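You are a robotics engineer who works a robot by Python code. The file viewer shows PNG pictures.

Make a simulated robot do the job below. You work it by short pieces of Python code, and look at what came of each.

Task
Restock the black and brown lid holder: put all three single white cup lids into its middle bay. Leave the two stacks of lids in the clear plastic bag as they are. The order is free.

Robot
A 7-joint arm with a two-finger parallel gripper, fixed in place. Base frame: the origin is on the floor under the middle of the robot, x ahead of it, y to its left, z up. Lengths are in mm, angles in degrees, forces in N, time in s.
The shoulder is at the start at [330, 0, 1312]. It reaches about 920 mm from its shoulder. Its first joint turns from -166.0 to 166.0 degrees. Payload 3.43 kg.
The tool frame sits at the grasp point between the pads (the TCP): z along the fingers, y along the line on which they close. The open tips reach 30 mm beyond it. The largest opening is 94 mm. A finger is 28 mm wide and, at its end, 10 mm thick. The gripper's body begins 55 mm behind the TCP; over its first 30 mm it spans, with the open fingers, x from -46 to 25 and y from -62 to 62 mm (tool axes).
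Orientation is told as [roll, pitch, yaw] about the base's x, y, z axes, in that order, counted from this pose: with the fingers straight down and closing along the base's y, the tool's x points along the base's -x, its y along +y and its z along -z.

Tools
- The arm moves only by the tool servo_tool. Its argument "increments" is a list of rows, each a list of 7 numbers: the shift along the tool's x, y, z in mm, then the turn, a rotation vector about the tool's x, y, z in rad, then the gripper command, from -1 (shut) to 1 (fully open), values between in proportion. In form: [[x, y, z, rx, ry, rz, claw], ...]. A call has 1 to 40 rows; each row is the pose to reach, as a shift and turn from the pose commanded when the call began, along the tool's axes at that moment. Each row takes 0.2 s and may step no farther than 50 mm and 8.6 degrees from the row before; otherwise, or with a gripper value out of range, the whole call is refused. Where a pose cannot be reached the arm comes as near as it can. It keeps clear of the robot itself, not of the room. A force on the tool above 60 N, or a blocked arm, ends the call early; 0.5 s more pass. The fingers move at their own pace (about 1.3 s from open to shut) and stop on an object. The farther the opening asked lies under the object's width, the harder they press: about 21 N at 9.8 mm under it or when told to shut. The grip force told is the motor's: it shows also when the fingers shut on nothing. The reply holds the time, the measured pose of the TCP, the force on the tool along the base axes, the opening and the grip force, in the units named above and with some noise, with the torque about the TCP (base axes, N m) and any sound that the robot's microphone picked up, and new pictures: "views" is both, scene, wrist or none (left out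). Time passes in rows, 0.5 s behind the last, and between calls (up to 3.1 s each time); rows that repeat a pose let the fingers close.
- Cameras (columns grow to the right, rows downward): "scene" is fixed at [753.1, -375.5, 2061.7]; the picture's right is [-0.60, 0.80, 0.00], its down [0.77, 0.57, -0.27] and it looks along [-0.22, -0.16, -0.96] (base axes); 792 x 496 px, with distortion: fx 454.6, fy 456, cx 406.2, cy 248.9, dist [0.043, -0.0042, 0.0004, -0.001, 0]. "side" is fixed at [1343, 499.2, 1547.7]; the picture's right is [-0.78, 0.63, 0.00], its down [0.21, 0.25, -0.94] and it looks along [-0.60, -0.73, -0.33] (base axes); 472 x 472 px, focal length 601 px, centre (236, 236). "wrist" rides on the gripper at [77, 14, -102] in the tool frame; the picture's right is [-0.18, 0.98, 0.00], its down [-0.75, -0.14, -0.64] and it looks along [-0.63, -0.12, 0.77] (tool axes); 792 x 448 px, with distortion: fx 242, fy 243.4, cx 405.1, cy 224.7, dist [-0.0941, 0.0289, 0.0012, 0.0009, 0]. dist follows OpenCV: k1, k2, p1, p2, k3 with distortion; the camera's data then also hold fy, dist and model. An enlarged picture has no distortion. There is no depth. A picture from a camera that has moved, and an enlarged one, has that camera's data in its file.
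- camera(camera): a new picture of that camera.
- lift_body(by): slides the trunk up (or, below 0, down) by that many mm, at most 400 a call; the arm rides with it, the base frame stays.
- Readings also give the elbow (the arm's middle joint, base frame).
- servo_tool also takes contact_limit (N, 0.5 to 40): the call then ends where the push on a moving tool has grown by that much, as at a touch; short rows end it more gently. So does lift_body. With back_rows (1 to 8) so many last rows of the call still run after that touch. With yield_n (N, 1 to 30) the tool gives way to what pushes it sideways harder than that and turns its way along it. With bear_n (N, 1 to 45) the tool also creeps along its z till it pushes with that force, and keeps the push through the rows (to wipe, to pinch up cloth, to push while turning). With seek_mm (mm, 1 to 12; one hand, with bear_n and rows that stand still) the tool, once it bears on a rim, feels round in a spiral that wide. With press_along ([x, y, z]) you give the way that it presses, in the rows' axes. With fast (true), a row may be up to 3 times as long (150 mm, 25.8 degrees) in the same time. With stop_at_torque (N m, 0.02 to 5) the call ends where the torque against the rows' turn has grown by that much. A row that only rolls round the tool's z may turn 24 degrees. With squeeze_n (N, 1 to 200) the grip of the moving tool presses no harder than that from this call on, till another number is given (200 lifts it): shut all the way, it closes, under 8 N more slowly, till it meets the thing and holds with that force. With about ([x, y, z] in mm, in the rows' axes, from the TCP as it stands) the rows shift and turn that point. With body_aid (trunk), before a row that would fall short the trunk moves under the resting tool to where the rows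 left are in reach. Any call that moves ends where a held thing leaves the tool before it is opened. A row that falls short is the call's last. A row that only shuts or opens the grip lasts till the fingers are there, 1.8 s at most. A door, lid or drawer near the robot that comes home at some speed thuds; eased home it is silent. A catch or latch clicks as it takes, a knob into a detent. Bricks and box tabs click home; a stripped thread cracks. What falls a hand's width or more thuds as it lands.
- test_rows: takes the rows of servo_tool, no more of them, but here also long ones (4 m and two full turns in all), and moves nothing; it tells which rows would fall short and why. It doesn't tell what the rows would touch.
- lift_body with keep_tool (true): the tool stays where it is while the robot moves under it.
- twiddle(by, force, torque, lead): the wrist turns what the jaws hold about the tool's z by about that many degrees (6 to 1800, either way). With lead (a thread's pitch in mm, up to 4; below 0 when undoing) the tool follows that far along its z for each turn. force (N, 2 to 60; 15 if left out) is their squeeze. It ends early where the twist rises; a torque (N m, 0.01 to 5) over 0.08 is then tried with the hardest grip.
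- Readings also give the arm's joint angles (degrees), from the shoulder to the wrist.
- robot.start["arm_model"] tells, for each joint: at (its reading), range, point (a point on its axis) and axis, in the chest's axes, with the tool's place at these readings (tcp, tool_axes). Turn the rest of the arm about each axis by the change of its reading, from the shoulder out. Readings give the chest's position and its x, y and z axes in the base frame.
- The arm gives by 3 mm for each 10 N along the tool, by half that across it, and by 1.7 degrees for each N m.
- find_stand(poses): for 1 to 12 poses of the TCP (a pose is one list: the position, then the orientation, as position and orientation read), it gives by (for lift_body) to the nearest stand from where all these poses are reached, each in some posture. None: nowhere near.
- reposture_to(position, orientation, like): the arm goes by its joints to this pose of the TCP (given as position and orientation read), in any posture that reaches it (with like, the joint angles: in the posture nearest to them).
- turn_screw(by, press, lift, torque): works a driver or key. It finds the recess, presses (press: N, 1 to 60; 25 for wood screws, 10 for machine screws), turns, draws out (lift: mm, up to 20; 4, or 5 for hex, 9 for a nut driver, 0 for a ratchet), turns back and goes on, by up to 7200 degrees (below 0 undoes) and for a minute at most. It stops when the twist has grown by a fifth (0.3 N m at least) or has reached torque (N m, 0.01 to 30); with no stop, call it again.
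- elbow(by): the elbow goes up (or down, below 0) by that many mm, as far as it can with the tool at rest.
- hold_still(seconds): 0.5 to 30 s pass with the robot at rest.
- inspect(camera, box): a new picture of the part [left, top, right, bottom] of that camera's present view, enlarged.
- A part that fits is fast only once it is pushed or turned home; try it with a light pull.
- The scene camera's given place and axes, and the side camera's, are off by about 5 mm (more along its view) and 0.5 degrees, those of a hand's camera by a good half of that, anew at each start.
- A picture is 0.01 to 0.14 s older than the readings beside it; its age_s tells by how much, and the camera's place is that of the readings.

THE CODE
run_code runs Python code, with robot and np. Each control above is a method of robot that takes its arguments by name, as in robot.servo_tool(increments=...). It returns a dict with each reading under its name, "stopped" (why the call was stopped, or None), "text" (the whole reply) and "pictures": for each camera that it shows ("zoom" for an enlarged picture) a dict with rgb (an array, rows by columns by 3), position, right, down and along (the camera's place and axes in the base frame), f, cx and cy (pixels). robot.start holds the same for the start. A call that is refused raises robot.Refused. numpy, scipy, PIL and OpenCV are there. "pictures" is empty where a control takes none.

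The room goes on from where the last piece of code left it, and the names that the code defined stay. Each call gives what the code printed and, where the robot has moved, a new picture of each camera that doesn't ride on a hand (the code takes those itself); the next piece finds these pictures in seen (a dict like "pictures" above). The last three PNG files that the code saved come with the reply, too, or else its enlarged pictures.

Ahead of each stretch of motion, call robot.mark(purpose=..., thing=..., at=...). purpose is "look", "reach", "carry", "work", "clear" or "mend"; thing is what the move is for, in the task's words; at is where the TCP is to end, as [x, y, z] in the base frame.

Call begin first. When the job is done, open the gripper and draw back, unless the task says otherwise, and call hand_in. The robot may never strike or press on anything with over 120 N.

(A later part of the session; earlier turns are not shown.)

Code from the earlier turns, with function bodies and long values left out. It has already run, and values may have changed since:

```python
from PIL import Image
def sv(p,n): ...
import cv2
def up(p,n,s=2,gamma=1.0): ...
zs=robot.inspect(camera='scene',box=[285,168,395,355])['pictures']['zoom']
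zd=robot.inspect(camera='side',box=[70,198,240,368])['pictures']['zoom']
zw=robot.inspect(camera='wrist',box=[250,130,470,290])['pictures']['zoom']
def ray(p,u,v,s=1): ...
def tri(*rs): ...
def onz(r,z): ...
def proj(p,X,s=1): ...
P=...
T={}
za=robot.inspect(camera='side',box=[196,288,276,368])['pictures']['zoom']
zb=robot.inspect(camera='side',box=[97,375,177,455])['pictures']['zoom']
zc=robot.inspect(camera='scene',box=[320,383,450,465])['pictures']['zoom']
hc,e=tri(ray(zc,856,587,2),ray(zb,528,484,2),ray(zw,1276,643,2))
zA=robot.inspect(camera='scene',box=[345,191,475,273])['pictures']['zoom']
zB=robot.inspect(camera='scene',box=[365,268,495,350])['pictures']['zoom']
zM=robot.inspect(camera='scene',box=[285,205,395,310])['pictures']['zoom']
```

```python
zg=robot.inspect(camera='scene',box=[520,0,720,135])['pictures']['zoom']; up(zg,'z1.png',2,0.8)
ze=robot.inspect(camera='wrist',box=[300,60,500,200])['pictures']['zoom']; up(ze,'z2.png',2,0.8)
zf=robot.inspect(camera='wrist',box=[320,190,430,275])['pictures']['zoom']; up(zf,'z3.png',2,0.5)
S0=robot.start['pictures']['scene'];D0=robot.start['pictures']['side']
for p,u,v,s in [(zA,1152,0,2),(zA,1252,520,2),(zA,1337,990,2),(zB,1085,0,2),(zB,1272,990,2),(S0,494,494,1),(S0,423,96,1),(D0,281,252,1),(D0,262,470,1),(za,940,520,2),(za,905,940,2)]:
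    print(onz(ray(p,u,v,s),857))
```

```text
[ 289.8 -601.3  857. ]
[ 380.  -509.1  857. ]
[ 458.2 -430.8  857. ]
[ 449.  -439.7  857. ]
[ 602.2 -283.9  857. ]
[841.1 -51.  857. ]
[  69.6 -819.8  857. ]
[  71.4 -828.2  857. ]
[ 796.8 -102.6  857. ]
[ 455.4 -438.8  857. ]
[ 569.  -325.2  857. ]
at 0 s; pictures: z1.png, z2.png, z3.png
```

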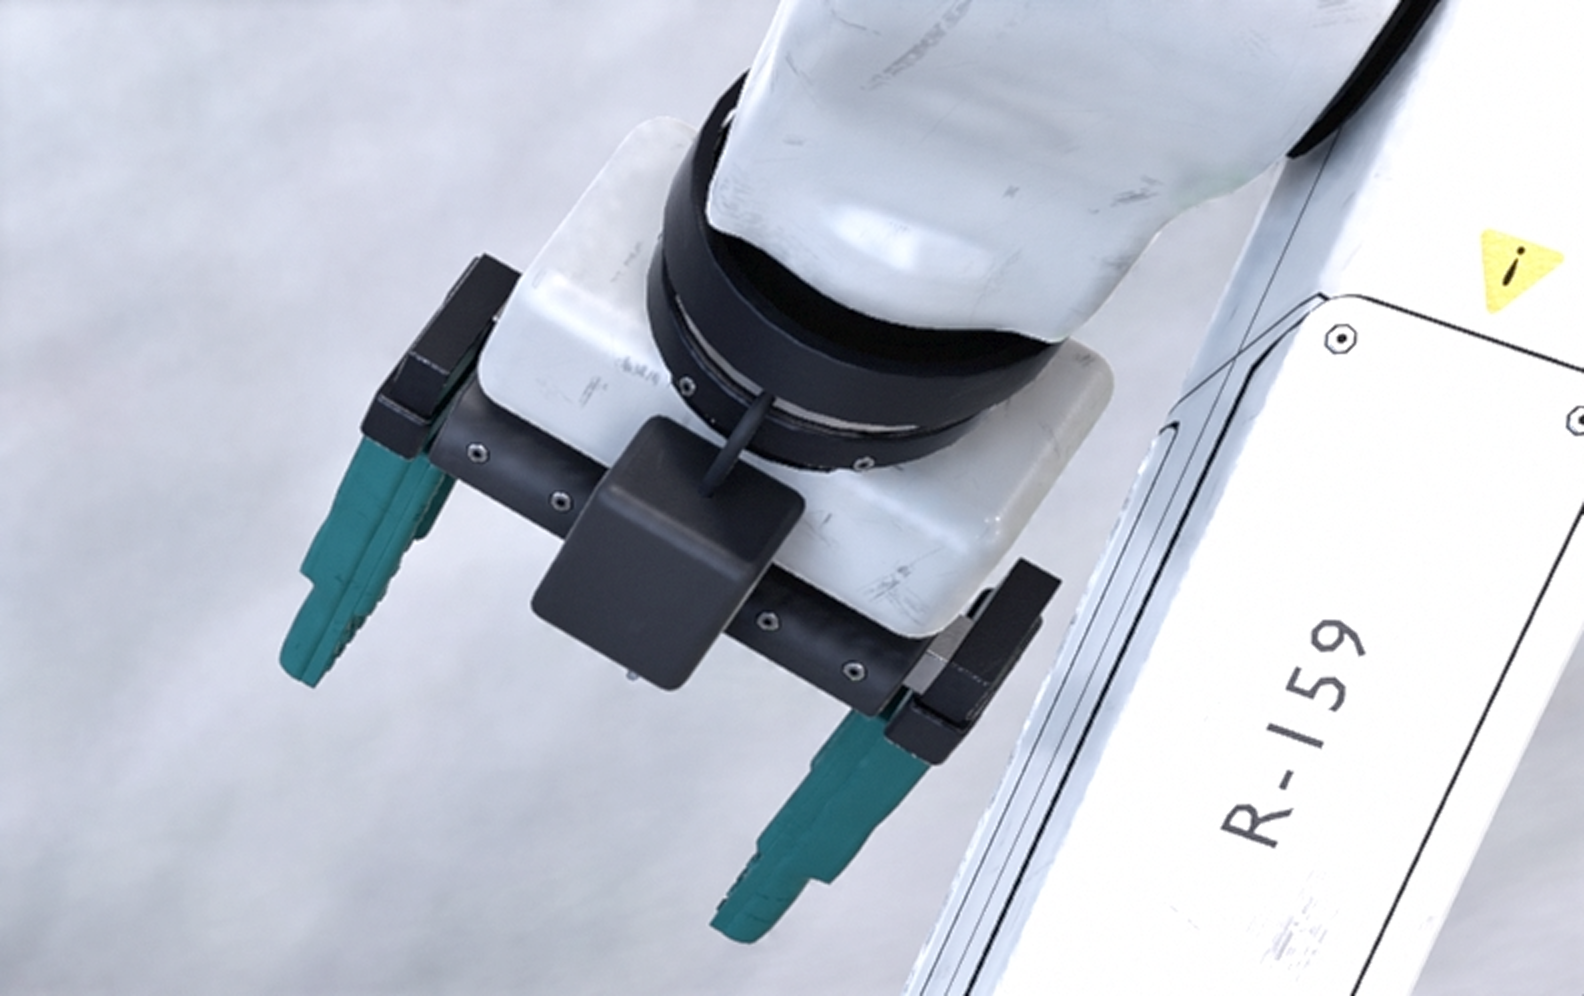

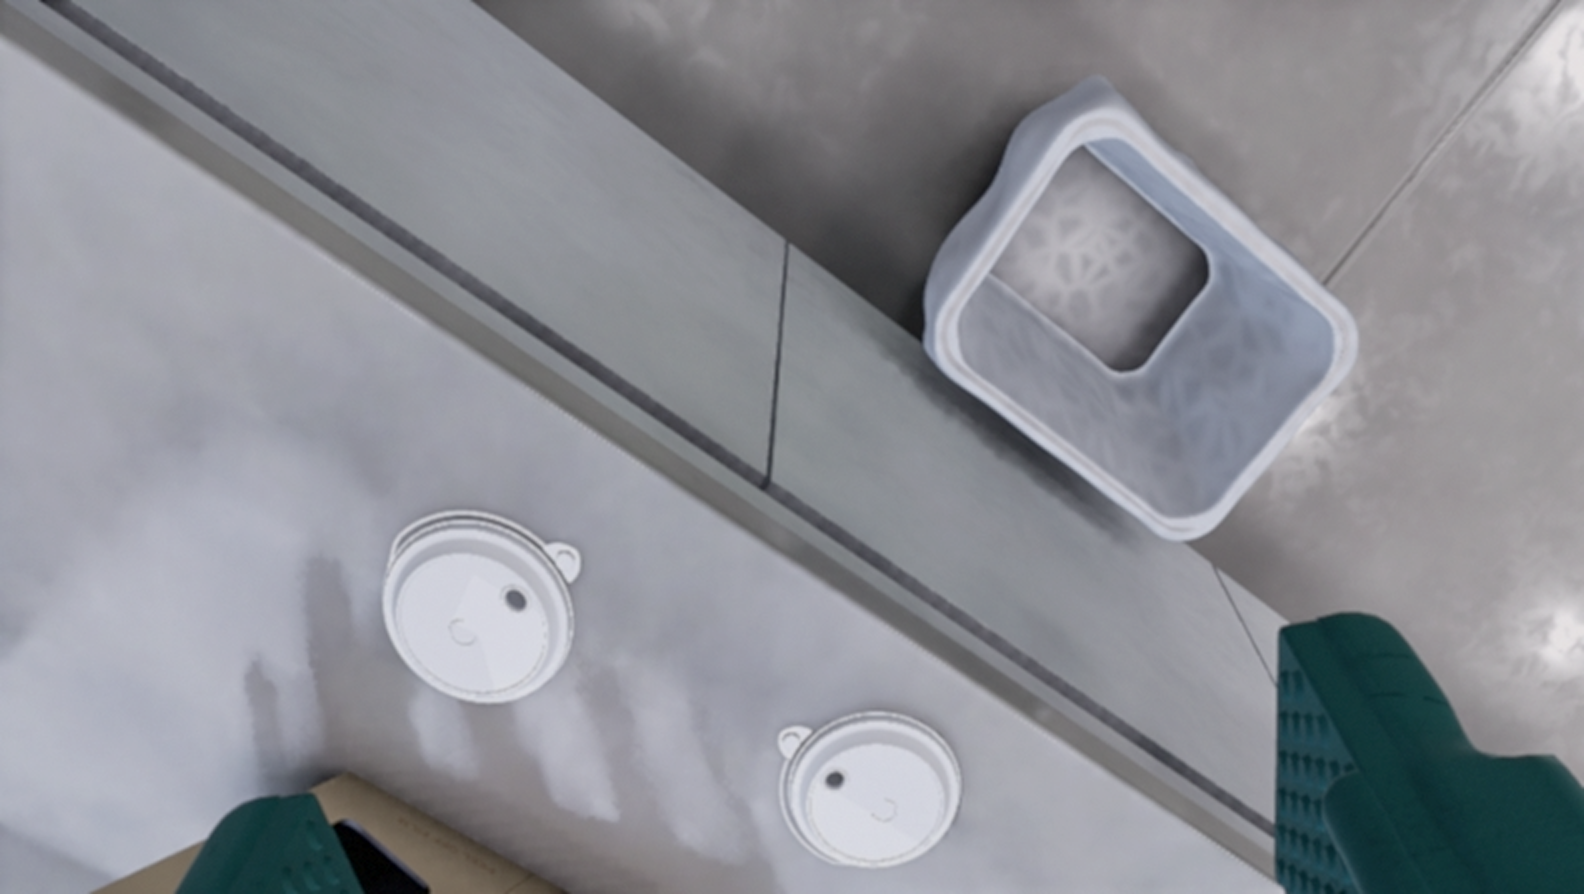

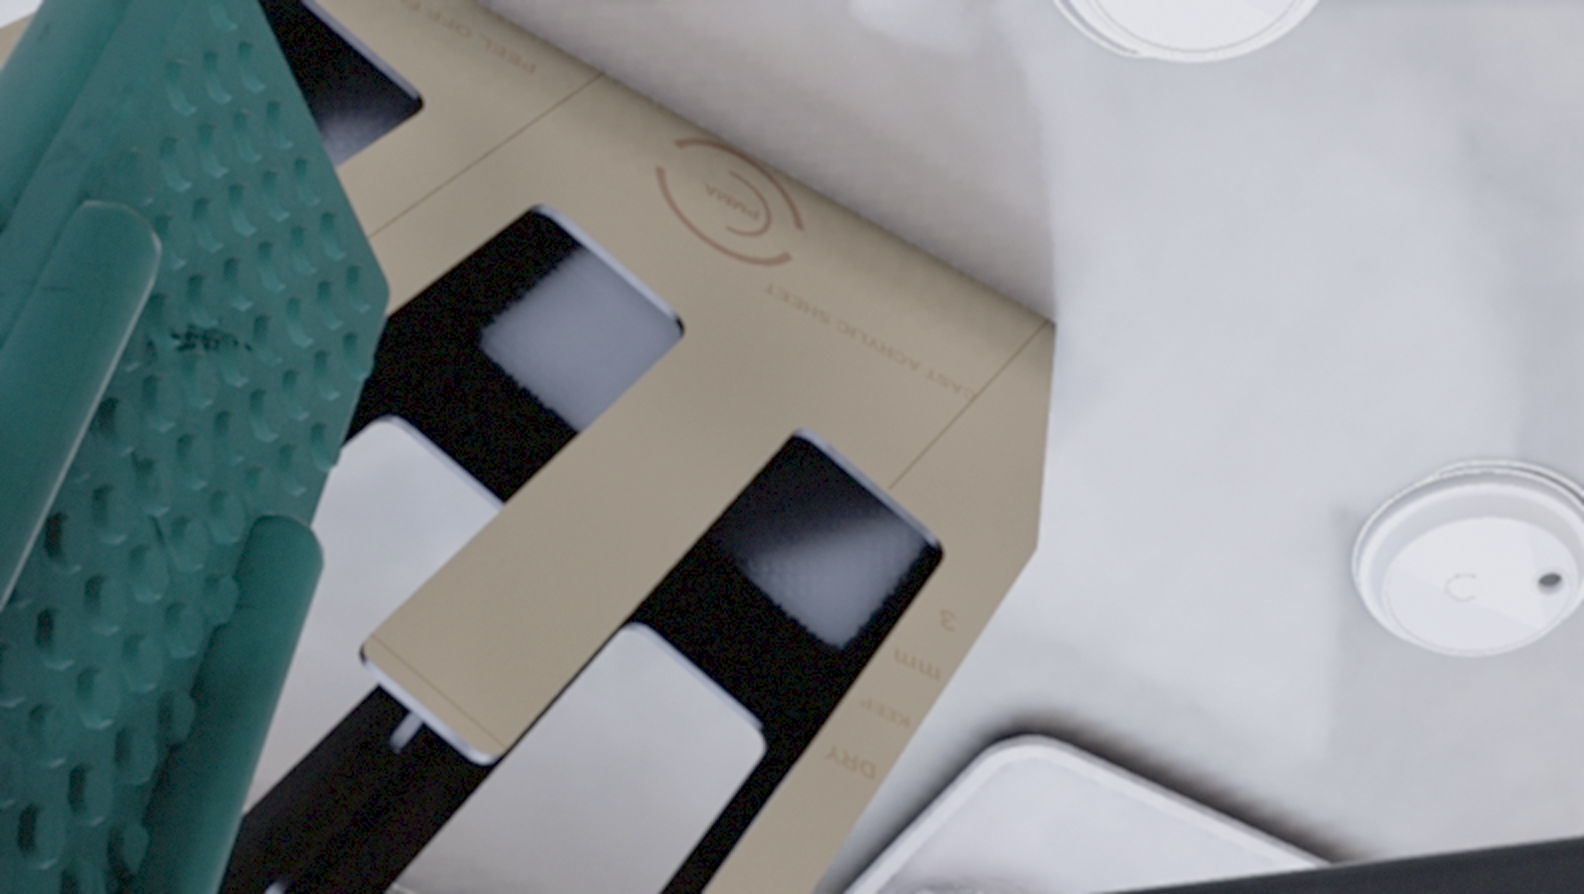

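```python
from scipy.spatial.transform import Rotation as Rot, Slerp
from scipy.optimize import least_squares
R0=np.diag([-1.,1,-1])
def RPY(o): return Rot.from_euler('xyz',o,degrees=True).as_matrix()@R0
def toRPY(R): return Rot.from_matrix(R@R0.T).as_euler('xyz',degrees=True)
def rot(ax,deg): ax=np.array(ax,float); return Rot.from_rotvec(ax/np.linalg.norm(ax)*np.radians(deg)).as_matrix()
def onpl(r,p,nn): o,d=r; return o+d*((p-o)@nn)/(d@nn)
Z=np.array([0,0,1.])
u=np.array([np.cos(np.radians(43.9)),np.sin(np.radians(43.9)),0]); n=np.cross(Z,u)
tilt=21.7
a=Z*np.cos(np.radians(tilt))-u*np.sin(np.radians(tilt)); b=np.cross(n,a)
O=(T['p2f']+T['p3n'])/2
H=np.stack([b,n,a],1)
for k in T: print(k,(T[k]-O)@H)
print('far slot corner',(onpl(ray(zf,390,412,2),O-103.5*n,n)-O)@H,'mirror',(onpl(ray(zf,478,335,2),O-103.5*n,n)-O)@H)
print('far slot',(onpl(ray(zf,500,508,2),O-103.5*n,n)-O)@H,'mirror',(onpl(ray(zf,578,428,2),O-103.5*n,n)-O)@H)
for uv in [(538,200),(690,328),(358,655),(492,770)]: print('near',(onpl(ray(zf,*uv,2),O+1.5*n,n)-O)@H)
# finger shape from the scene zoom
Rs=RPY(robot.start['orientation']);ps=np.array(robot.start['position'])
for uv in [(315,686),(281,660),(312,583),(300,572),(362,440),(711,922),(755,942),(808,880),(830,882),(925,765)]:
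    print(uv,[(onpl(ray(zg,*uv,2),ps+Rs[:,0]*xx,Rs[:,0])-ps)@Rs for xx in (0,7,14)])
# lid profile from side zoom of C
def circ(c,r,h,N=200):
    t=np.linspace(0,2*np.pi,N);return np.stack([c[0]+r*np.cos(t),c[1]+r*np.sin(t),np.full(N,h)],1)
fl=[(157,520),(200,600),(300,655),(420,668),(520,655),(690,582),(745,510)]
pts=np.array([onz(ray(zb,*q,2),857.5) for q in fl])
r=least_squares(lambda x:np.linalg.norm(pts[:,:2]-x[:2],axis=1)-x[2],[876,-358,47]);print(r.x,r.fun); cC=r.x[:2]
for nm,q in [('top',[(217,420),(250,482),(350,530),(430,537),(560,510),(660,445),(690,375),(640,300),(500,255),(350,278),(260,335)]),('domebase',[(195,470),(240,550),(330,592),(420,600),(560,575),(660,515),(718,420)]),('skirttop',[(165,490),(220,570),(320,613),(420,622),(540,605),(680,530),(745,430)]),('skirtbot',[(164,520),(210,597),(300,643),(420,657),(520,645),(690,570),(750,470)])]:
    f=lambda x:[np.linalg.norm(onz(ray(zb,*k,2),x[1])[:2]-cC)-x[0] for k in q]
    r=least_squares(f,[40,865]);print(nm,r.x,r.fun)
```

```text
br_bot [ 117.4   -0.7 -327.7]
br_kink [ 155.4   -0.5 -218. ]
bk_bot [ 117.2 -105.7 -328.5]
bk_kink [ 156.6 -105.4 -218.3]
p1n [154.6  -1.   -1. ]
p1f [135.8  -0.2   0.5]
p2n [72.3 -0.4 -1. ]
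p2f [32.4 -0.1  1.5]
p3n [-32.4   0.1  -1.5]
p3f [-70.6   0.    0.2]
p4n [-134.9    0.5   -1.9]
p4f [-154.6    0.7   -1.3]
br_farbot [-158.2   -2.2 -220.4]
k1n [ 155.2 -106.9   -1.8]
k2n [  71.3 -106.4   -1.4]
k3n [ -31.4 -105.5   -1.4]
slotM_n [  26.     0.6 -184.6]
slotM_f [ -29.7    0.9 -181.4]
slot1_n [ 131.1    0.3 -184.3]
slot1_f [  74.4    0.6 -180.8]
holeA [-123.3  149.7 -206.9]
holeB [  46.2  157.6 -281.5]
far slot corner [ -30.1 -103.5 -182.7] mirror [ -31.2 -103.5 -240.2]
far slot [  17.1 -103.5 -181.3] mirror [  15.6 -103.5 -236.7]
near [ -30.2    1.5 -181.8]
near [  29.6    1.5 -182.1]
near [31.5  1.5  3.3]
near [74.1  1.5  4.3]
(315, 686) [array([  0. , -51.2,  39.3]), array([  7. , -52.1,  48.4]), array([ 14. , -53.1,  57.6])]
(281, 660) [array([  0. , -60.3,  37.8]), array([  7. , -61.4,  46.9]), array([ 14. , -62.5,  56.1])]
(312, 583) [array([  0. , -61.8,  12.1]), array([  7. , -62.9,  20.9]), array([ 14. , -64. ,  29.7])]
(300, 572) [array([  0. , -65.1,  11.2]), array([  7. , -66.3,  19.9]), array([ 14. , -67.4,  28.7])]
(362, 440) [array([  0. , -65.6, -30.2]), array([  7. , -66.8, -22.1]), array([ 14. , -68. , -13.9])]
(711, 922) [array([ 0. , 46.5, 37.9]), array([ 7. , 46.9, 47. ]), array([14. , 47.4, 56.2])]
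(755, 942) [array([ 0. , 56.3, 36.1]), array([ 7. , 56.8, 45.2]), array([14. , 57.4, 54.3])]
(808, 880) [array([ 0. , 56.4, 11.6]), array([ 7. , 57. , 20.3]), array([14. , 57.5, 29.1])]
(830, 882) [array([ 0. , 60. ,  8.7]), array([ 7. , 60.6, 17.5]), array([14. , 61.3, 26.2])]
(925, 765) [array([  0. ,  59.3, -32.3]), array([  7. ,  59.9, -24.2]), array([ 14. ,  60.5, -16.1])]
[ 883.3 -362.4   47.3] [ 0.2 -0.3  0.3  0.  -0.3  0.5 -0.3]
top [ 37.1 874. ] [-0.  -0.4  0.1  0.4  0.1  0.1 -0.  -1.1  0.3  0.8 -0.2]
domebase [ 41.  865.3] [ 0.1  0.   0.4  0.2 -0.  -0.9  0.2]
skirttop [ 45.5 864.7] [ 0.3  0.1  0.2  0.2  0.2 -0.9 -0.1]
skirtbot [ 46.4 858.7] [ 0.  -0.1  0.  -0.1 -0.2  0.6 -0.2]
at 0 s; pictures: none, as the robot has not moved
```

```python
e=np.array([np.cos(np.radians(45.3)),np.sin(np.radians(45.3)),0]); m=np.cross(Z,e)
E0=np.array([452,-439.,857])
cmd=[np.array(robot.start['position'],float),RPY([0,0,0])]
def rows_of(poses,base=None):
    p0,Rb=base or cmd
    return [[*map(float,Rb.T@(p-p0)),*map(float,Rot.from_matrix(Rb.T@R).as_rotvec()),float(np.clip(g/47-1,-1,1))] for p,R,g in poses]
def side(zdir,updir,s):
    z=zdir/np.linalg.norm(zdir); y=s*(updir-z*(updir@z)); y/=np.linalg.norm(y); return np.stack([np.cross(y,z),y,z],1)
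AM=robot.start['arm_model']
def fk(q,chest=np.array([330.7,1.4,1312.2])):
    R=np.eye(3);t=np.zeros(3);pts=[]
    for i in range(7):
        p=np.array(AM['point'][i]);Ri=rot(AM['axis'][i],q[i]-AM['at'][i])
        pts.append(R@p+t+chest)
        t=R@(p-Ri@p)+t;R=R@Ri
    return R@np.array(AM['tcp'])+t+chest,R@np.array(AM['tool_axes']).T,pts
lo,hi=np.array(AM['range']).T
def ik(p,R,q0,dz=0,w=0.002,wc=0.3):
    ch=np.array([330.7,1.4,1312.2+dz])
    def f(q):
        pp,RR,_=fk(q,ch)
        return np.r_[pp-p,300*Rot.from_matrix(RR.T@R).as_rotvec(),w*(q-q0),wc*((q-(lo+hi)/2)/((hi-lo)/2))**4]
    r=least_squares(f,np.clip(q0,lo+.1,hi-.1),bounds=(lo,hi));return r.x,np.linalg.norm(r.fun[:6]),fk(r.x,ch)[2][3]
LA=np.array([453,-598,857.]);LB=np.array([585,-430,857.]);LC=np.array([879,-359,857.])
def edgept(L,d=12): return E0+e*((L-E0)@e)-m*d
C0=O-52.75*n
for s in (1,-1):
    print('s',s,'cam dir',side(-m,Z,s)[:,0])
    yr=45 if s==-1 else -135
    for nm,L,dy in (('B',LB,48),('A',LA,150),('C',LC,-170 if s==1 else 190)):
        q=np.array(AM['at'])
        G=edgept(L)
        for t,p,R in [('grasp',L+40*Z,RPY([0,0,yr-dy])),('rel',G+40*Z,RPY([0,0,yr])),('mid',G+60*Z+80*m,side(-m-Z,Z,s)),('pinch',G+46*m+8*Z,side(-m,Z,s)),('top',C0+46*n+30*a,side(-n,a,s)),('bot',C0+46*n-145*a,side(-n-0.4*a,a,s))]:
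            q,er,el=ik(p,R,q);print(nm,t,q,round(er,1),el)
```

```text
s 1 cam dir [ 0.7  0.7 -0. ]
B grasp [  11.3   68.8  105.4  103.5  114.5   81.  -116.7] 0.0 [ 659.1 -100.9 1169.1]
B rel [   2.    52.4  101.8  117.4  128.5   97.9 -165.7] 0.0 [ 618.3  -45.4 1080. ]
B mid [  -9.4   53.6  121.7  138.   164.    96.  -172. ] 107.4 [ 618.9   17.1 1076.7]
B pinch [  -1.5   65.5  118.1  128.4  164.    82.9 -172. ] 314.3 [ 661.6  -22.8 1142.7]
B top [  42.5   91.5  113.7   87.6  164.    82.5 -172. ] 101.7 [ 581.  -274.6 1307.4]
B bot [  37.8   75.2  113.8   79.8  164.    77.3 -172. ] 67.6 [ 590.  -242.9 1203. ]
A grasp [ 46.7  73.2 101.6  73.8 103.4  74.6 -19.1] 0.0 [ 545.7 -280.7 1198.1]
A rel [  43.6   44.6   75.4   93.8  135.8  102.9 -170.8] 0.0 [ 499. -209. 1055.]
A mid [  37.6   43.4   93.4  112.7  164.   106.3 -172. ] 117.8 [ 508.4 -182.6 1041.4]
A pinch [  51.5   62.2  107.5   94.4  164.   100.6 -172. ] 298.1 [ 503.4 -273.5 1129.3]
A top [  42.5   91.5  113.7   87.6  164.    82.5 -172. ] 101.7 [ 581.  -274.6 1307.4]
A bot [  37.8   75.2  113.8   79.8  164.    77.3 -172. ] 67.6 [ 590.  -242.9 1203. ]
C grasp [ 11.2  74.  100.   55.1  97.8  72.8  76.1] 0.0 [ 671.3 -103.8 1204. ]
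C rel [ -6.2 103.8 147.  126.5 131.1  39.8 172. ] 61.4 [ 698.4   20.8 1370.3]
C mid [-31.3  93.8 140.7 137.9 164.   54.4 172. ] 107.6 [ 660.8  174.4 1308.1]
C pinch [-30.2  86.4 130.2 128.3 164.   55.2 172. ] 314.3 [ 663.7  162.  1264.9]
C top [ 52.8 104.9 147.   91.4 164.   82.6 146.6] 12.2 [ 535.8 -302.9 1377.6]
C bot [ 45.7  89.6 143.6  84.9 161.4  74.  151.5] 0.0 [ 573.4 -279.5 1279.6]
s -1 cam dir [-0.7 -0.7  0. ]
B grasp [ 13.1  75.6 111.3 103.9 109.9  73.6  60.3] 0.0 [ 669.2 -113.3 1207.1]
B rel [  6.6  71.4 113.8 118.5 118.   79.4   3.2] 0.0 [ 671.1  -72.6 1180.1]
B mid [ 27.6  84.6 147.  138.2 164.   96.8 -54.9] 38.2 [ 645.7 -186.4 1246.2]
B pinch [ 48.6  69.4 147.  102.  164.  115.  -66.3] 154.1 [ 537.4 -264.4 1152.8]
B top [ 52.8 104.9 147.   91.4 164.   82.6 -33.4] 12.1 [ 535.7 -302.9 1377.5]
B bot [ 43.6  87.1 139.8  84.4 164.   75.1 -24.9] 0.0 [ 581.  -270.6 1265.2]
A grasp [ 47.7  77.6 107.9  74.1  97.6  69.6 159.8] 0.0 [ 546.3 -288.6 1221.3]
A rel [ 40.3  69.9 103.9  96.6 111.9  79.4  -6.4] 0.0 [ 570.3 -249.6 1176.7]
A mid [ 56.5  82.5 134.7 118.1 147.5  94.5 -59.8] 0.0 [ 509.3 -317.1 1237.9]
A pinch [ 73.   64.4 147.   80.8 164.  115.  -67.1] 26.5 [ 404.6 -311.3 1123.6]
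A top [ 52.8 104.9 147.   91.4 164.   82.6 -33.4] 12.1 [ 535.7 -302.9 1377.5]
A bot [ 43.6  87.1 139.8  84.4 164.   75.1 -24.9] 0.0 [ 581.  -270.6 1265.2]
C grasp [  5.9  98.  147.   97.4 136.9  26.  172. ] 158.5 [ 698.2  -57.1 1332.9]
C rel [-26.5  76.1 116.9 118.6 115.9  74.3  35.9] 0.0 [ 664.   130.4 1206.8]
C mid [-107.7   31.9  147.   139.   164.    65.8   85.5] 12.5 [298.6 169.  980.9]
C pinch [-76.8  48.8 147.  116.8  90.5 -31.6 150.3] 4.9 [ 409.5  248.5 1044.6]
C top [-59.2 -52.7 107.7  88.1 164.    8.  172. ] 68.7 [ 206.3 -276.1 1096.8]
C bot [-61.8 -51.   93.3  79.1 164.    5.9 172. ] 94.6 [ 226.6 -271.7 1081. ]
at 0 s; pictures: none, as the robot has not moved
```

```python
rng=np.random.default_rng(0)
def sols(p,R,N=30,dz=0):
    out=[]
    for i in range(N):
        q,er,el=ik(p,R,lo+(hi-lo)*rng.random(7),dz,w=0.0001)
        if er<1 and not any(np.abs(q-o[0]).max()<10 for o in out): out.append((q,el))
    return out
s=-1
for nm,p,R in [('pinchB',edgept(LB)+46*m+8*Z,side(-m,Z,s)),('pinchA',edgept(LA)+46*m+8*Z,side(-m,Z,s)),('top',C0+46*n+30*a,side(-n,a,s)),('bot',C0+46*n-145*a,side(-n-0.4*a,a,s)),('relB',edgept(LB)+40*Z,RPY([0,0,45])),('graspC',LC+40*Z,RPY([0,0,45]))]:
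    print(nm)
    for q,el in sols(p,R,20): print('  ',q,el)
```

```text
pinchB
   [ 66.9 -24.4   3.3  95.  -54.   31.8 -39. ] [281.8 110.1 959.1]
   [ -3.1  46.6 142.8 115.3  61.3 -97.8 166.6] [ 580.4   -7.8 1035.9]
   [ 150.2   54.  -147.    93.  -104.1  -48.2   60.2] [  96.3 -156.3 1069.1]
   [161.8 -40.1 -35.3 115.9  68.6 -85.4 172. ] [ 542.1   48.3 1009.1]
   [ 21.6 -34.2  36.  112.8 138.8 -11.3 150.1] [152.1  48.4 988.5]
pinchA
   [ 72.7   3.3  38.7  69.1 -84.1  67.2 -20. ] [323.2 -53.5 943.8]
   [ -4.9 -36.9  75.1  89.2 142.6 -30.3 161. ] [ 119.3  -52.9 1010.1]
   [  44.1   36.7  106.8   91.6   52.4 -103.8  171.1] [ 458.6 -172.7 1008.7]
   [-131.7   -6.  -111.8   69.   -89.2   70.9  -19.8] [339.4 -60.9 945. ]
   [  1.  -20.   76.4  72.4 -45.7  44.2 -31.1] [211.3 -32.8 960.9]
   [ -27.1  -59.9   53.5   73.2 -139.   -42.1  107.9] [  68.6 -166.6 1107.1]
   [ 153.2   62.3 -139.9   93.4   69.3   42.3 -105.7] [  60.1 -162.  1114.6]
top
   [ 105.7   37.5  -37.4   76.4 -103.    27.    60.6] [ 285.  -245.  1036.5]
   [-132.7  -41.6 -121.4   79.3 -132.    60.7   35. ] [ 484.1 -212.1 1048.2]
   [  96.8   34.2  -22.    76.7 -107.9   33.1   57.1] [ 316.7 -235.7 1025.1]
   [122.6  71.6 -94.2  76.2 -96.1  -8.4 100.9] [ 172.7 -314.5 1193. ]
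   [ 85.1  30.5 -14.7  96.9  42.  -41.  -94.2] [ 358.9 -216.3 1011.1]
   [-62.4 -44.6 110.3  93.4  22.7 -17.6 -48.5] [ 236.8 -254.  1057.6]
bot
   [-64.5 -44.8 108.8  68.4 -97.3  23.3  69.2] [ 246.4 -257.4 1057.7]
   [ 107.    34.6  -47.2   69.  -109.5   35.    63.5] [ 289.2 -228.  1021.5]
   [ 43.6  87.1 139.8  84.4 164.   75.1 -24.9] [ 581.  -270.6 1265.2]
   [-63.9 -40.4 104.3  89.   39.5 -28.6 -66.9] [ 254.1 -236.8 1036. ]
   [ 105.9   89.8 -125.7   88.3  144.5   23.3 -110.9] [ 258.2 -363.5 1289. ]
   [ 86.6  25.6 -23.3  89.2  40.7 -48.5 -96.3] [ 356.9 -188.7  992.9]
   [-135.3  -33.8 -122.4   73.1 -142.    63.9   36.5] [ 466.7 -178.1 1015.4]
relB
   [ -60.1  -51.8   92.3   98.5 -127.7   97.1  110.4] [ 216.9 -270.8 1084.4]
   [ -57.7  -49.8   79.9  117.2   49.8 -100.1  -50.2] [ 212.3 -254.1 1068. ]
   [  7.2  73.  114.8 118.6 117.4  77.8   2.4] [ 673.6  -76.1 1188.8]
   [   5.3   59.1   94.3   97.7  -58.8  -90.3 -149.1] [ 642.6  -65.2 1119.6]
   [ 117.2   72.4 -114.5  118.6   62.4  -78.3  -36.9] [ 201.5 -324.6 1185.7]
   [ 114.4   73.7 -107.5   96.6 -108.8   75.3  122.1] [ 217.1 -334.6 1197.4]
graspC
   [ 11.1  72.7  97.4  55.  100.3  74.3  66.4] [ 669.6 -102.9 1197.8]
   [ 55.5  69.8 -91.2  54.6  73.9 -77.5 -44. ] [ 558.3 -264.  1183.4]
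   [-129.   -59.3  115.1   51.4   51.1  -88.1  -51. ] [ 562.5 -231.5 1136.6]
at 0 s; pictures: none, as the robot has not moved
```

```python
s=1
for dz in (0,-150):
  print('dz',dz)
  for nm,L,dy,yr,G in (('B',LB,48,-135,edgept(LB)),('A',LA,150,-100,edgept(LA)),('C',LC,-170,-135,edgept(LB))):
        q=np.array([10,60,95,90,-60,-85,{'B':60,'A':120,'C':-120}[nm]])
        for t,p,R in [('grasp',L+40*Z,RPY([0,0,yr-dy])),('rel',G+40*Z,RPY([0,0,yr])),('mid',G+60*Z+80*m,side(-m-Z,Z,s)),('pre',G+90*m+8*Z,side(-m,Z,s)),('pinch',G+46*m+8*Z,side(-m,Z,s)),('up',G+20*m+250*Z,side(-m,Z+a,s)),('top',C0+46*n+30*a,side(-n,a,s)),('bot',C0+46*n-145*a,side(-n-0.4*a,a,s))]:
            q,er,el=ik(p,R,q,dz);print(nm,t,q,round(er,1),el)
for L,y,j in ((LB,-183,60),(LA,-250,120),(LC,35,-120)):
    q1,er,el=ik(L+200*Z,RPY([0,0,y]),np.array([10,60,95,90,-60,-85,j]));print(q1,er)
    for t in np.linspace(0,1,9):
        p,R,pts=fk(np.array(AM['at'])*(1-t)+q1*t);print('  ',p,np.round(R[:,2]*100),pts[3],pts[5],(p-O)@H)
```

```text
dz 0
B grasp [ 13.5  68.6  97.4  80.7 -69.8 -79.8  85.5] 0.0 [ 656.  -115.  1172.9]
B rel [  7.7  68.2 102.4  96.9 -66.6 -81.2  26.1] 0.0 [ 663.9  -80.6 1167.1]
B mid [  1.3  62.2 120.  135.8  -5.3 -97.7  -5.7] 0.0 [ 649.1  -38.4 1123. ]
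B pre [  11.    50.8  147.   117.4   55.7 -115.   -18.5] 2.5 [ 589.2  -69.7 1053.5]
B pinch [-11.5  42.9 143.6 115.7  65.6 -90.9 -10.2] 0.0 [ 560.8   25.4 1020.3]
B up [   8.1   72.5  118.3  147.    33.4 -115.    11.3] 9.6 [ 670.8  -80.6 1184. ]
B top [ 35.6  71.1  85.6  92.4  17.9 -80.4  26.7] 0.0 [ 595.  -233.7 1195.3]
B bot [ 31.9  56.5  80.8  83.6  12.4 -76.3  32.8] 0.0 [ 576.5 -195.2 1112.9]
A grasp [ 49.4  70.2  90.2  47.5 -75.3 -76.7 151.3] 0.0 [ 529.1 -288.  1187. ]
A rel [ 42.   65.8  91.   73.5 -67.  -82.4 -17.3] 0.0 [ 556.7 -252.8 1160.1]
A mid [ 56.4  80.3 116.4 104.7 -35.8 -94.5 -38.2] 0.0 [ 503.  -319.4 1233.3]
A pre [  90.8   72.3  146.2   77.7  -32.1 -115.   -67.6] 0.0 [ 304.8 -342.2 1170.1]
A pinch [  79.5   69.6  138.3   78.2  -15.1 -115.   -56.6] 0.0 [ 367.8 -335.3 1156.9]
A up [  76.5  106.9  138.5  109.2  -38.  -115.   -47.6] 0.0 [ 391.  -357.4 1393.4]
A top [ 43.   93.1 110.4  88.1  -1.8 -84.2   1.3] 0.0 [ 577.9 -277.4 1319.3]
A bot [ 35.4  72.3  99.6  80.3  -2.2 -77.8  14.8] 0.0 [ 595.6 -232.3 1193.8]
C grasp [ 16.   69.3  75.9  24.6 -68.7 -76.9 -75.6] 0.0 [ 657.1 -130.2 1189.8]
C rel [  9.2  72.5 106.4  96.7 -70.2 -76.6  24.2] 0.0 [ 670.8  -90.3 1190.8]
C mid [  4.   64.7 120.7 135.5  -6.8 -97.8  -9.4] 0.0 [ 654.7  -53.3 1136.7]
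C pre [  11.    50.8  147.   117.4   55.7 -115.   -18.5] 2.5 [ 589.2  -69.7 1053.5]
C pinch [-11.5  42.9 143.6 115.7  65.6 -90.9 -10.2] 0.0 [ 560.8   25.4 1020.3]
C up [   8.1   72.5  118.3  147.    33.4 -115.    11.3] 9.6 [ 670.8  -80.6 1184. ]
C top [ 35.6  71.1  85.6  92.4  17.9 -80.4  26.7] 0.0 [ 595.  -233.7 1195.3]
C bot [ 31.9  56.5  80.8  83.6  12.4 -76.3  32.8] 0.0 [ 576.5 -195.2 1112.9]
dz -150
B grasp [ 12.7  85.5  94.4  89.6 -85.5 -85.5  80.4] 0.0 [ 682.9 -116.  1130.5]
B rel [  8.7  88.5  98.2 105.6 -86.3 -82.5  20.4] 0.0 [ 691.3  -91.4 1147.2]
B mid [ 20.4  99.3 109.2 145.4 -41.8 -97.2 -35.3] 0.0 [ 663.1 -160.3 1210.1]
B pre [-15.1  48.8 142.7 145.1  64.1 -99.3  11.6] 0.0 [586.9  47.2 895.6]
B pinch [-20.5  45.9 135.6 141.5  58.5 -88.2  13. ] 0.0 [571.7  63.9 885.1]
B up [  28.6  124.   109.7  147.   -29.  -115.   -33.3] 20.8 [ 589.8 -180.2 1359.5]
B top [ 36.4  97.7  90.5  93.3  -7.6 -83.5  20.8] 0.0 [ 604.4 -246.6 1212.1]
B bot [ 31.5  83.4  90.   91.  -13.6 -85.2  25.1] 0.0 [ 625.2 -222.9 1119.7]
A grasp [ 45.4  84.3  90.6  59.2 -85.4 -86.5 145.2] 0.0 [ 563.  -287.6 1125. ]
A rel [ 41.1  86.8  95.7  82.3 -87.6 -83.9 -23.6] 0.0 [ 585.1 -269.8 1138.2]
A mid [ 55.4 100.7 109.3 114.4 -55.5 -95.4 -38.5] 0.0 [ 509.5 -320.7 1218.9]
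A pre [  90.3   96.6  147.   101.7  -47.3 -115.   -71. ] 14.2 [ 308.2 -370.5 1173.6]
A pinch [  85.1   95.5  146.6  100.   -39.9 -115.   -67.2] 0.0 [ 341.8 -371.2 1166.8]
A up [  63.4  121.9  118.2  118.4  -40.9 -115.   -31. ] 0.0 [ 446.1 -303.3 1343.6]
A top [ 36.7  99.4  92.3  93.   -9.  -83.2  18.9] 0.0 [ 601.7 -247.5 1221.7]
A bot [ 31.7  84.3  91.   90.9 -14.5 -84.9  24.1] 0.0 [ 624.9 -224.2 1125. ]
C grasp [  8.4  83.2  86.1  42.  -82.6 -87.5 -85.2] 0.0 [ 689.8  -89.1 1121. ]
C rel [  8.7  88.4  98.1 105.6 -86.2 -82.6  20.4] 0.0 [ 691.3  -91.3 1146.7]
C mid [ 20.4  99.3 109.2 145.4 -41.8 -97.2 -35.3] 0.0 [ 663.1 -160.2 1210. ]
C pre [-15.1  48.8 142.7 145.1  64.1 -99.3  11.6] 0.0 [586.9  47.2 895.6]
C pinch [-20.5  45.9 135.6 141.5  58.5 -88.2  13. ] 0.0 [571.7  63.9 885.1]
C up [  28.6  124.   109.7  147.   -29.  -115.   -33.3] 20.8 [ 589.8 -180.2 1359.5]
C top [ 36.4  97.7  90.5  93.3  -7.6 -83.5  20.8] 0.0 [ 604.4 -246.6 1212.1]
C bot [ 31.5  83.4  90.   91.  -13.6 -85.2  25.1] 0.0 [ 625.2 -222.9 1119.7]
[ 12.6  86.5  94.   89.8 -86.5 -86.   80.3] 0.00010068627050164333
   [ 261.8 -393.  1458.2] [   0.    0. -100.] [ 530.2 -237.  1518.1] [ 261.7 -393.  1663.2] [ 90.2 404.8 328.9]
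   [ 204.5 -391.6 1435.4] [-50.  22. -83.] [ 556.8 -234.  1492.4] [ 307.8 -437.3 1606.4] [ 44.3 445.5 322.5]
   [ 172.7 -423.5 1462.7] [-89.  20. -41.] [ 582.5 -226.9 1465.4] [ 354.9 -464.9 1547.1] [ 12.6 444.6 364.6]
   [ 196.8 -502.  1496.4] [-99. -12.   4.] [ 606.5 -216.  1437.3] [ 400.2 -477.7 1488.8] [ -9.4 371.4 409.7]
   [ 283.8 -599.1 1484.8] [-77. -59.  25.] [ 628.2 -201.5 1408.2] [ 442.  -478.9 1434.4] [-18.  241.  400.5]
   [ 407.2 -662.8 1402.4] [-36. -93.   8.] [ 647.3 -183.8 1378.5] [ 480.3 -472.1 1385.2] [ -6.9 109.5 307.4]
   [ 519.2 -652.  1268.1] [  2. -93. -36.] [ 663.1 -163.3 1348.3] [ 516.1 -460.4 1341.1] [ 25.4  39.7 150.1]
   [ 580.2 -562.8 1134.9] [ 15. -57. -81.] [ 675.3 -140.5 1317.8] [ 550.6 -446.2 1300.8] [ 74.4  61.6 -12.9]
   [ 585. -430. 1057.] [   0.   -0. -100.] [ 683.5 -115.9 1287.3] [ 585.1 -430.  1262. ] [ 134.4  154.  -120.5]
[ 45.3  85.2  90.5  59.5 -86.1 -87.1 145.1] 0.00033252897517341355
   [ 261.8 -393.  1458.2] [   0.    0. -100.] [ 530.2 -237.  1518.1] [ 261.7 -393.  1663.2] [ 90.2 404.8 328.9]
   [ 181.2 -399.1 1451.9] [-54.  24. -81.] [ 539.9 -249.7 1491.7] [ 291.9 -447.4 1617.5] [ 30.  456.3 346. ]
   [ 132.2 -442.4 1497.8] [-91.  23. -33.] [ 548.1 -260.7 1463.9] [ 319.7 -489.9 1565.8] [-13.8 459.  412.9]
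   [ 142.4 -538.6 1543. ] [-99.  -8.  15.] [ 554.8 -270.  1435. ] [ 344.4 -521.9 1512.1] [-52.2 382.7 476.7]
   [ 211.6 -659.5 1530.3] [-76. -56.  35.] [ 559.9 -277.5 1405.2] [ 366.4 -545.7 1459. ] [-88.5 247.6 477.6]
   [ 310.7 -751.7 1437.1] [-37. -92.  14.] [ 563.4 -283.  1374.6] [ 387.  -563.7 1407.9] [-116.   112.4  388.2]
   [ 398.8 -770.6 1289.4] [ -4. -94. -34.] [ 565.2 -286.6 1343.6] [ 407.4 -577.9 1358.8] [-123.7   37.7  232.3]
   [ 446.8 -708.6 1144.8] [  9. -58. -81.] [ 565.3 -288.1 1312.4] [ 429.1 -589.4 1310.6] [-105.1   49.1   69.3]
   [ 453. -598. 1057.] [   0.   -0. -100.] [ 563.8 -287.7 1281.1] [ 453.  -598.1 1262. ] [-62.2 124.5 -42.3]
[  8.2  84.2  86.4  42.3 -83.4 -88.1 -85.5] 0.000216675471147873
   [ 261.8 -393.  1458.2] [   0.    0. -100.] [ 530.2 -237.  1518.1] [ 261.7 -393.  1663.2] [ 90.2 404.8 328.9]
   [ 218.  -419.8 1462.6] [-59.  17. -79.] [ 559.8 -232.  1491.2] [ 338.4 -454.4 1624.9] [ 45.3 415.8 351.5]
   [ 224.4 -491.1 1519.9] [-96.   1. -28.] [ 588.1 -222.2 1462.9] [ 421.  -494.2 1578. ] [ 24.8 360.  421.3]
   [ 323.  -596.3 1571.4] [-89. -41.  22.] [ 614.2 -208.  1433.5] [ 505.1 -513.3 1526.6] [ 42.1 215.8 469.8]
   [ 506.  -682.2 1557.1] [-40. -82.  41.] [ 637.4 -189.8 1403.2] [ 587.7 -513.8 1473.5] [103.9  27.1 429.8]
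   [ 711.6 -694.7 1456.3] [ 21. -96.  17.] [ 657.2 -168.1 1372.1] [ 667.6 -497.8 1420.4] [ 196.2 -124.5  284.6]
   [ 861.8 -619.8 1299.9] [ 58. -75. -33.] [ 672.9 -143.4 1340.6] [ 743.8 -466.4 1367.6] [ 287.2 -174.7   80.1]
   [ 912.6 -490.8 1149. ] [ 48. -34. -81.] [ 684.2 -116.5 1308.8] [ 815.  -420.2 1314.9] [ 348.6 -116.9 -106.7]
   [ 879. -359. 1057.] [   0.   -0. -100.] [ 690.7  -88.2 1277.1] [ 878.9 -359.1 1262. ] [ 377.     1.3 -217.1]
at 0 s; pictures: none, as the robot has not moved
```

```python
SH=np.array([330.7,1.4,1312.2])
def edge_de(de,d=12): return E0+e*(de+(SH-E0)@e)-m*d
for dz in (0,80):
  for de in (-160,-200,-240,-280,-340):
    G=edge_de(de)
    for t,p,R in [('pre',G+85*m+8*Z,side(-m,Z,s)),('up',G-20*m+200*Z,side(-m,Z+a,s))]:
        q,er,el=ik(p,R,np.array([20,40,120,100,55,-95,-10]),dz);print(dz,de,t,q,round(er,1),el,round(np.minimum(q-lo,hi-q).min()))
# gripper points for clearance
def boxpts(x0,x1,y0,y1,z0,z1,k=4): return np.array([[x,y,z] for x in np.linspace(x0,x1,k) for y in np.linspace(y0,y1,k) for z in np.linspace(z0,z1,k)])
BODY=np.vstack([boxpts(-46,25,-64,64,-120,-55),boxpts(55,105,-8,36,-135,-85),boxpts(-48,48,-48,48,-250,-120)])
def fing(g): return np.vstack([boxpts(-14,14,g/2,g/2+15,-55,30),boxpts(-14,14,-g/2-15,-g/2,-55,30)])
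def hdist(P):
    h=(P-O)@H; l=np.array([-157,-108,-330]);hh=np.array([157,2,2]);return np.linalg.norm(np.maximum(0,np.maximum(l-h,h-hh)),axis=1).min()
for hgt,off in ((200,0),(250,40),(300,40),(350,60)):
    q1,er,el=ik(LB+hgt*Z+off*m,RPY([0,0,-183]),np.array([10,60,95,90,-60,-85,60]))
    ds=[];dev=[]
    for t in np.linspace(0,1,41):
        p,R,pts=fk(np.array(AM['at'])*(1-t)+q1*t);ds.append(hdist(np.vstack([BODY,fing(94)])@R.T+p))
        dd=(LB+hgt*Z+off*m-ps);dd/=np.linalg.norm(dd);dev.append(np.linalg.norm(np.cross(p-ps,dd)))
    print(hgt,off,q1,min(ds),max(dev))
for nm,p,q,tab in [('A',zA,[(542,505),(600,375),(715,311),(590,635),(755,708),(880,665),(959,505)],(1015,572)),('B',zB,[(1023,525),(950,365),(830,308),(805,744),(650,675),(960,680),(585,520)],(760,242)),('C',zc,[(526,495),(993,485),(760,239),(757,739),(600,310),(590,660),(880,700)],(985,705))]:
    pts=np.array([onz(ray(p,*k,2),857.5) for k in q]);r=least_squares(lambda x:np.linalg.norm(pts[:,:2]-x[:2],axis=1)-x[2],[*pts.mean(0)[:2],47])
    tb=onz(ray(p,*tab,2),858)[:2]-r.x[:2];print(nm,r.x,np.linalg.norm(tb),np.degrees(np.arctan2(tb[1],tb[0])))
```

```text
0 -160 pre [ -7.5  39.1 145.8 116.2  68.1 -97.1  -7.3] 0.0 [ 541.5    8.1 1005.1] 1
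0 -160 up [-10.6  42.3 114.7 137.4  46.9 -84.   31.7] 0.0 [ 570.7   11.7 1027.5] 10
0 -200 pre [ -2.4  34.4 140.4 113.   68.3 -96.8  -4.5] 0.0 [516.8 -14.5 989.9] 7
0 -200 up [ -4.4  35.9 110.  134.1  49.6 -83.6  35.8] 0.0 [ 539.8  -17.9 1004.5] 13
0 -240 pre [  2.8  29.2 134.  109.1  69.3 -95.3  -1.9] 0.0 [487.  -33.2 975.8] 13
0 -240 up [  3.3  29.7 103.4 130.2  52.7 -82.3  39.3] 0.0 [504.3 -45.2 985.9] 17
0 -280 pre [  8.6  23.3 126.  104.6  71.3 -92.4   0.4] 0.0 [451.1 -47.5 963.1] 21
0 -280 up [ 14.3  24.9  94.  125.6  55.6 -81.1  41.5] 0.0 [470.4 -72.7 974.9] 21
0 -340 pre [ 21.4  11.2 105.4  96.5  78.8 -83.1   3.5] 0.0 [375.1 -54.7 946.6] 32
0 -340 up [ 35.2  26.1  79.2 117.3  57.5 -84.7  40. ] 0.0 [ 447.5 -126.2  982.3] 30
80 -160 pre [ -2.1  33.9 145.2  98.6  68.1 -96.2 -19.3] 0.0 [ 512.5  -13.4 1067.4] 2
80 -160 up [-10.3  42.3 123.7 126.8  54.4 -82.8  19.2] 0.0 [ 566.8   12.7 1104.3] 20
80 -200 pre [  3.3  29.5 138.9  95.3  68.7 -95.2 -16.9] 0.0 [ 486.8  -32.1 1055.6] 8
80 -200 up [ -4.7  36.8 118.8 123.6  56.  -82.6  22.6] 0.0 [ 540.5  -14.3 1084.8] 23
80 -240 pre [  8.7  24.4 131.1  91.3  70.5 -92.9 -14.5] 0.0 [ 455.2  -46.2 1044.3] 16
80 -240 up [  1.8  31.  112.5 119.8  58.2 -81.4  25.8] 0.0 [ 508.3  -38.7 1067.2] 27
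80 -280 pre [ 15.1  18.  120.3  86.5  74.5 -88.5 -12.4] 0.0 [ 415.3  -54.8 1033.8] 26
80 -280 up [ 10.4  25.3 103.7 115.4  60.9 -79.4  28.4] 0.0 [ 471.8  -61.5 1053.2] 32
80 -340 pre [ 46.8  12.6  85.7  77.   78.2 -85.1 -11.8] 0.0 [ 360.7  -85.1 1031.1] 30
80 -340 up [ 31.9  23.8  86.3 107.2  62.3 -81.4  28.2] 0.0 [ 439.9 -110.6 1054.1] 34
200 0 [ 12.6  86.5  94.   89.8 -86.5 -86.   80.3] 9.769073376510093 273.57983752018305
250 40 [ 10.   91.7  91.8  99.1 -91.4 -88.   74. ] 63.08166755231753 250.31381202609026
300 40 [  9.9  96.1  88.2  98.6 -96.3 -90.9  74.4] 83.05349637853718 248.64339799336204
350 60 [   8.8  100.2   83.9  101.1 -101.2  -93.9   72.2] 122.30642008670966 239.1665974224232
A [ 445.5 -602.4   47.5] 61.86900543469773 111.92504729609739
B [ 580.9 -421.8   47.4] 62.30416427599444 -135.21442065571702
C [ 875.4 -357.9   47.4] 61.70914550114083 84.55172889450876
at 0 s; pictures: none, as the robot has not moved
```

```python
LB=np.array([583,-425,857.])
def show(r):
    print('t',r['clock'],'stop',r['stopped'],'p',r['position'],'o',r['orientation'],'F',r['wrist_force'],'w',r['width'],'gf',r['gripper_force'],'q',r['joint angles'],'el',r['elbow'],'ch',r['chest position'][2])
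    for l in r['text'].split('\n'):
        if 'sound' in l.lower() or 'heard' in l.lower() or 'short' in l.lower(): print(l)
robot.mark(purpose='reach',thing='single white cup lid',at=[583,-425,897])
tp=LB+340*Z+60*m
q1,er,el=ik(tp,RPY([0,0,-181]),np.array([10,60,95,90,-60,-85,60]))
try:
    r=robot.reposture_to(position=[float(x) for x in tp],orientation=[0,0,179],like=[float(x) for x in q1]); print(r['text'])
    cmd=[tp.copy(),RPY([0,0,179])]
except robot.Refused as ex: print('refused',ex)
```

```text
clock: 5.5
position: [541.7, -382.5, 1196.4]
orientation: [-0.1, 0.1, 179.2]
wrist_force: [0.2, -0.4, -0.1]
wrist_torque: [0.01, -0.01, 0.02]
width: 93.9
gripper_force: 0.0
joint angles: [8.0, 99.7, 84.6, 102.8, -100.7, -93.1, 69.4]
elbow: [685.8, -86.8, 1377.3]
trunk travel left (down, up): [-507.0, 103.0]
chest position: [330.8, 1.4, 1312.4]
chest axes: [[1.0, 0.0, -0.0002], [0.0, 1.0, 0.0], [0.0002, 0.0, 1.0]]
at 6 s; pictures: scene, side
```

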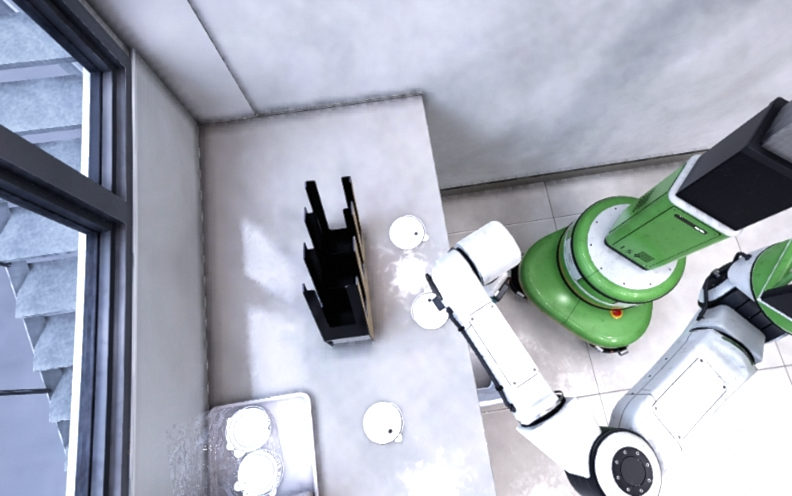

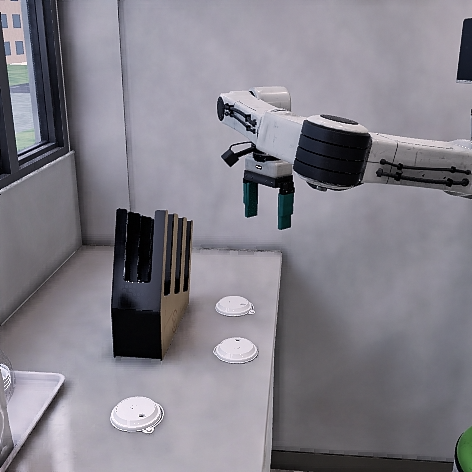

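```python
r1=robot.camera(camera='wrist');w1=r1['pictures']['wrist'];up(w1,'z1.png',2)
print({k:v for k,v in r1.items() if k!='pictures'})
zg2=robot.inspect(camera='side',box=[212,135,312,235])['pictures']['zoom']; up(zg2,'z2.png',2,0.7)
for de in (-130,-200,-280,-340):
    G=edge_de(de)
    path=[(LB+40*Z,RPY([0,0,179]),88),(G+40*Z,RPY([0,0,-134.7]),88),(G+80*Z+60*m,side(-m-Z,Z,1),88),(G+85*m+8*Z,side(-m,Z,1),50),(G+46*m+8*Z,side(-m,Z,1),50),(G-20*m+200*Z,side(-m,Z+a,1),50),(C0+46*n+40*a,side(-n,a,1),50),(C0+46*n-145*a,side(-n-0.4*a,a,1),50),(C0+150*n-100*a,side(-n-0.6*a,a,1),50),(LA+140*Z,RPY([0,0,-180]),88),(LA+40*Z,RPY([0,0,100]),88)]
    print(de,robot.test_rows(increments=rows_of(path))['text'])
```

```text
{'stopped': None, 'text': 'taken', 'taken': ''}
-130 every row is in reach
-200 every row is in reach
-280 every row is in reach
-340 every row is in reach
at 6 s; pictures: scene, side, z1.png, z2.png
```

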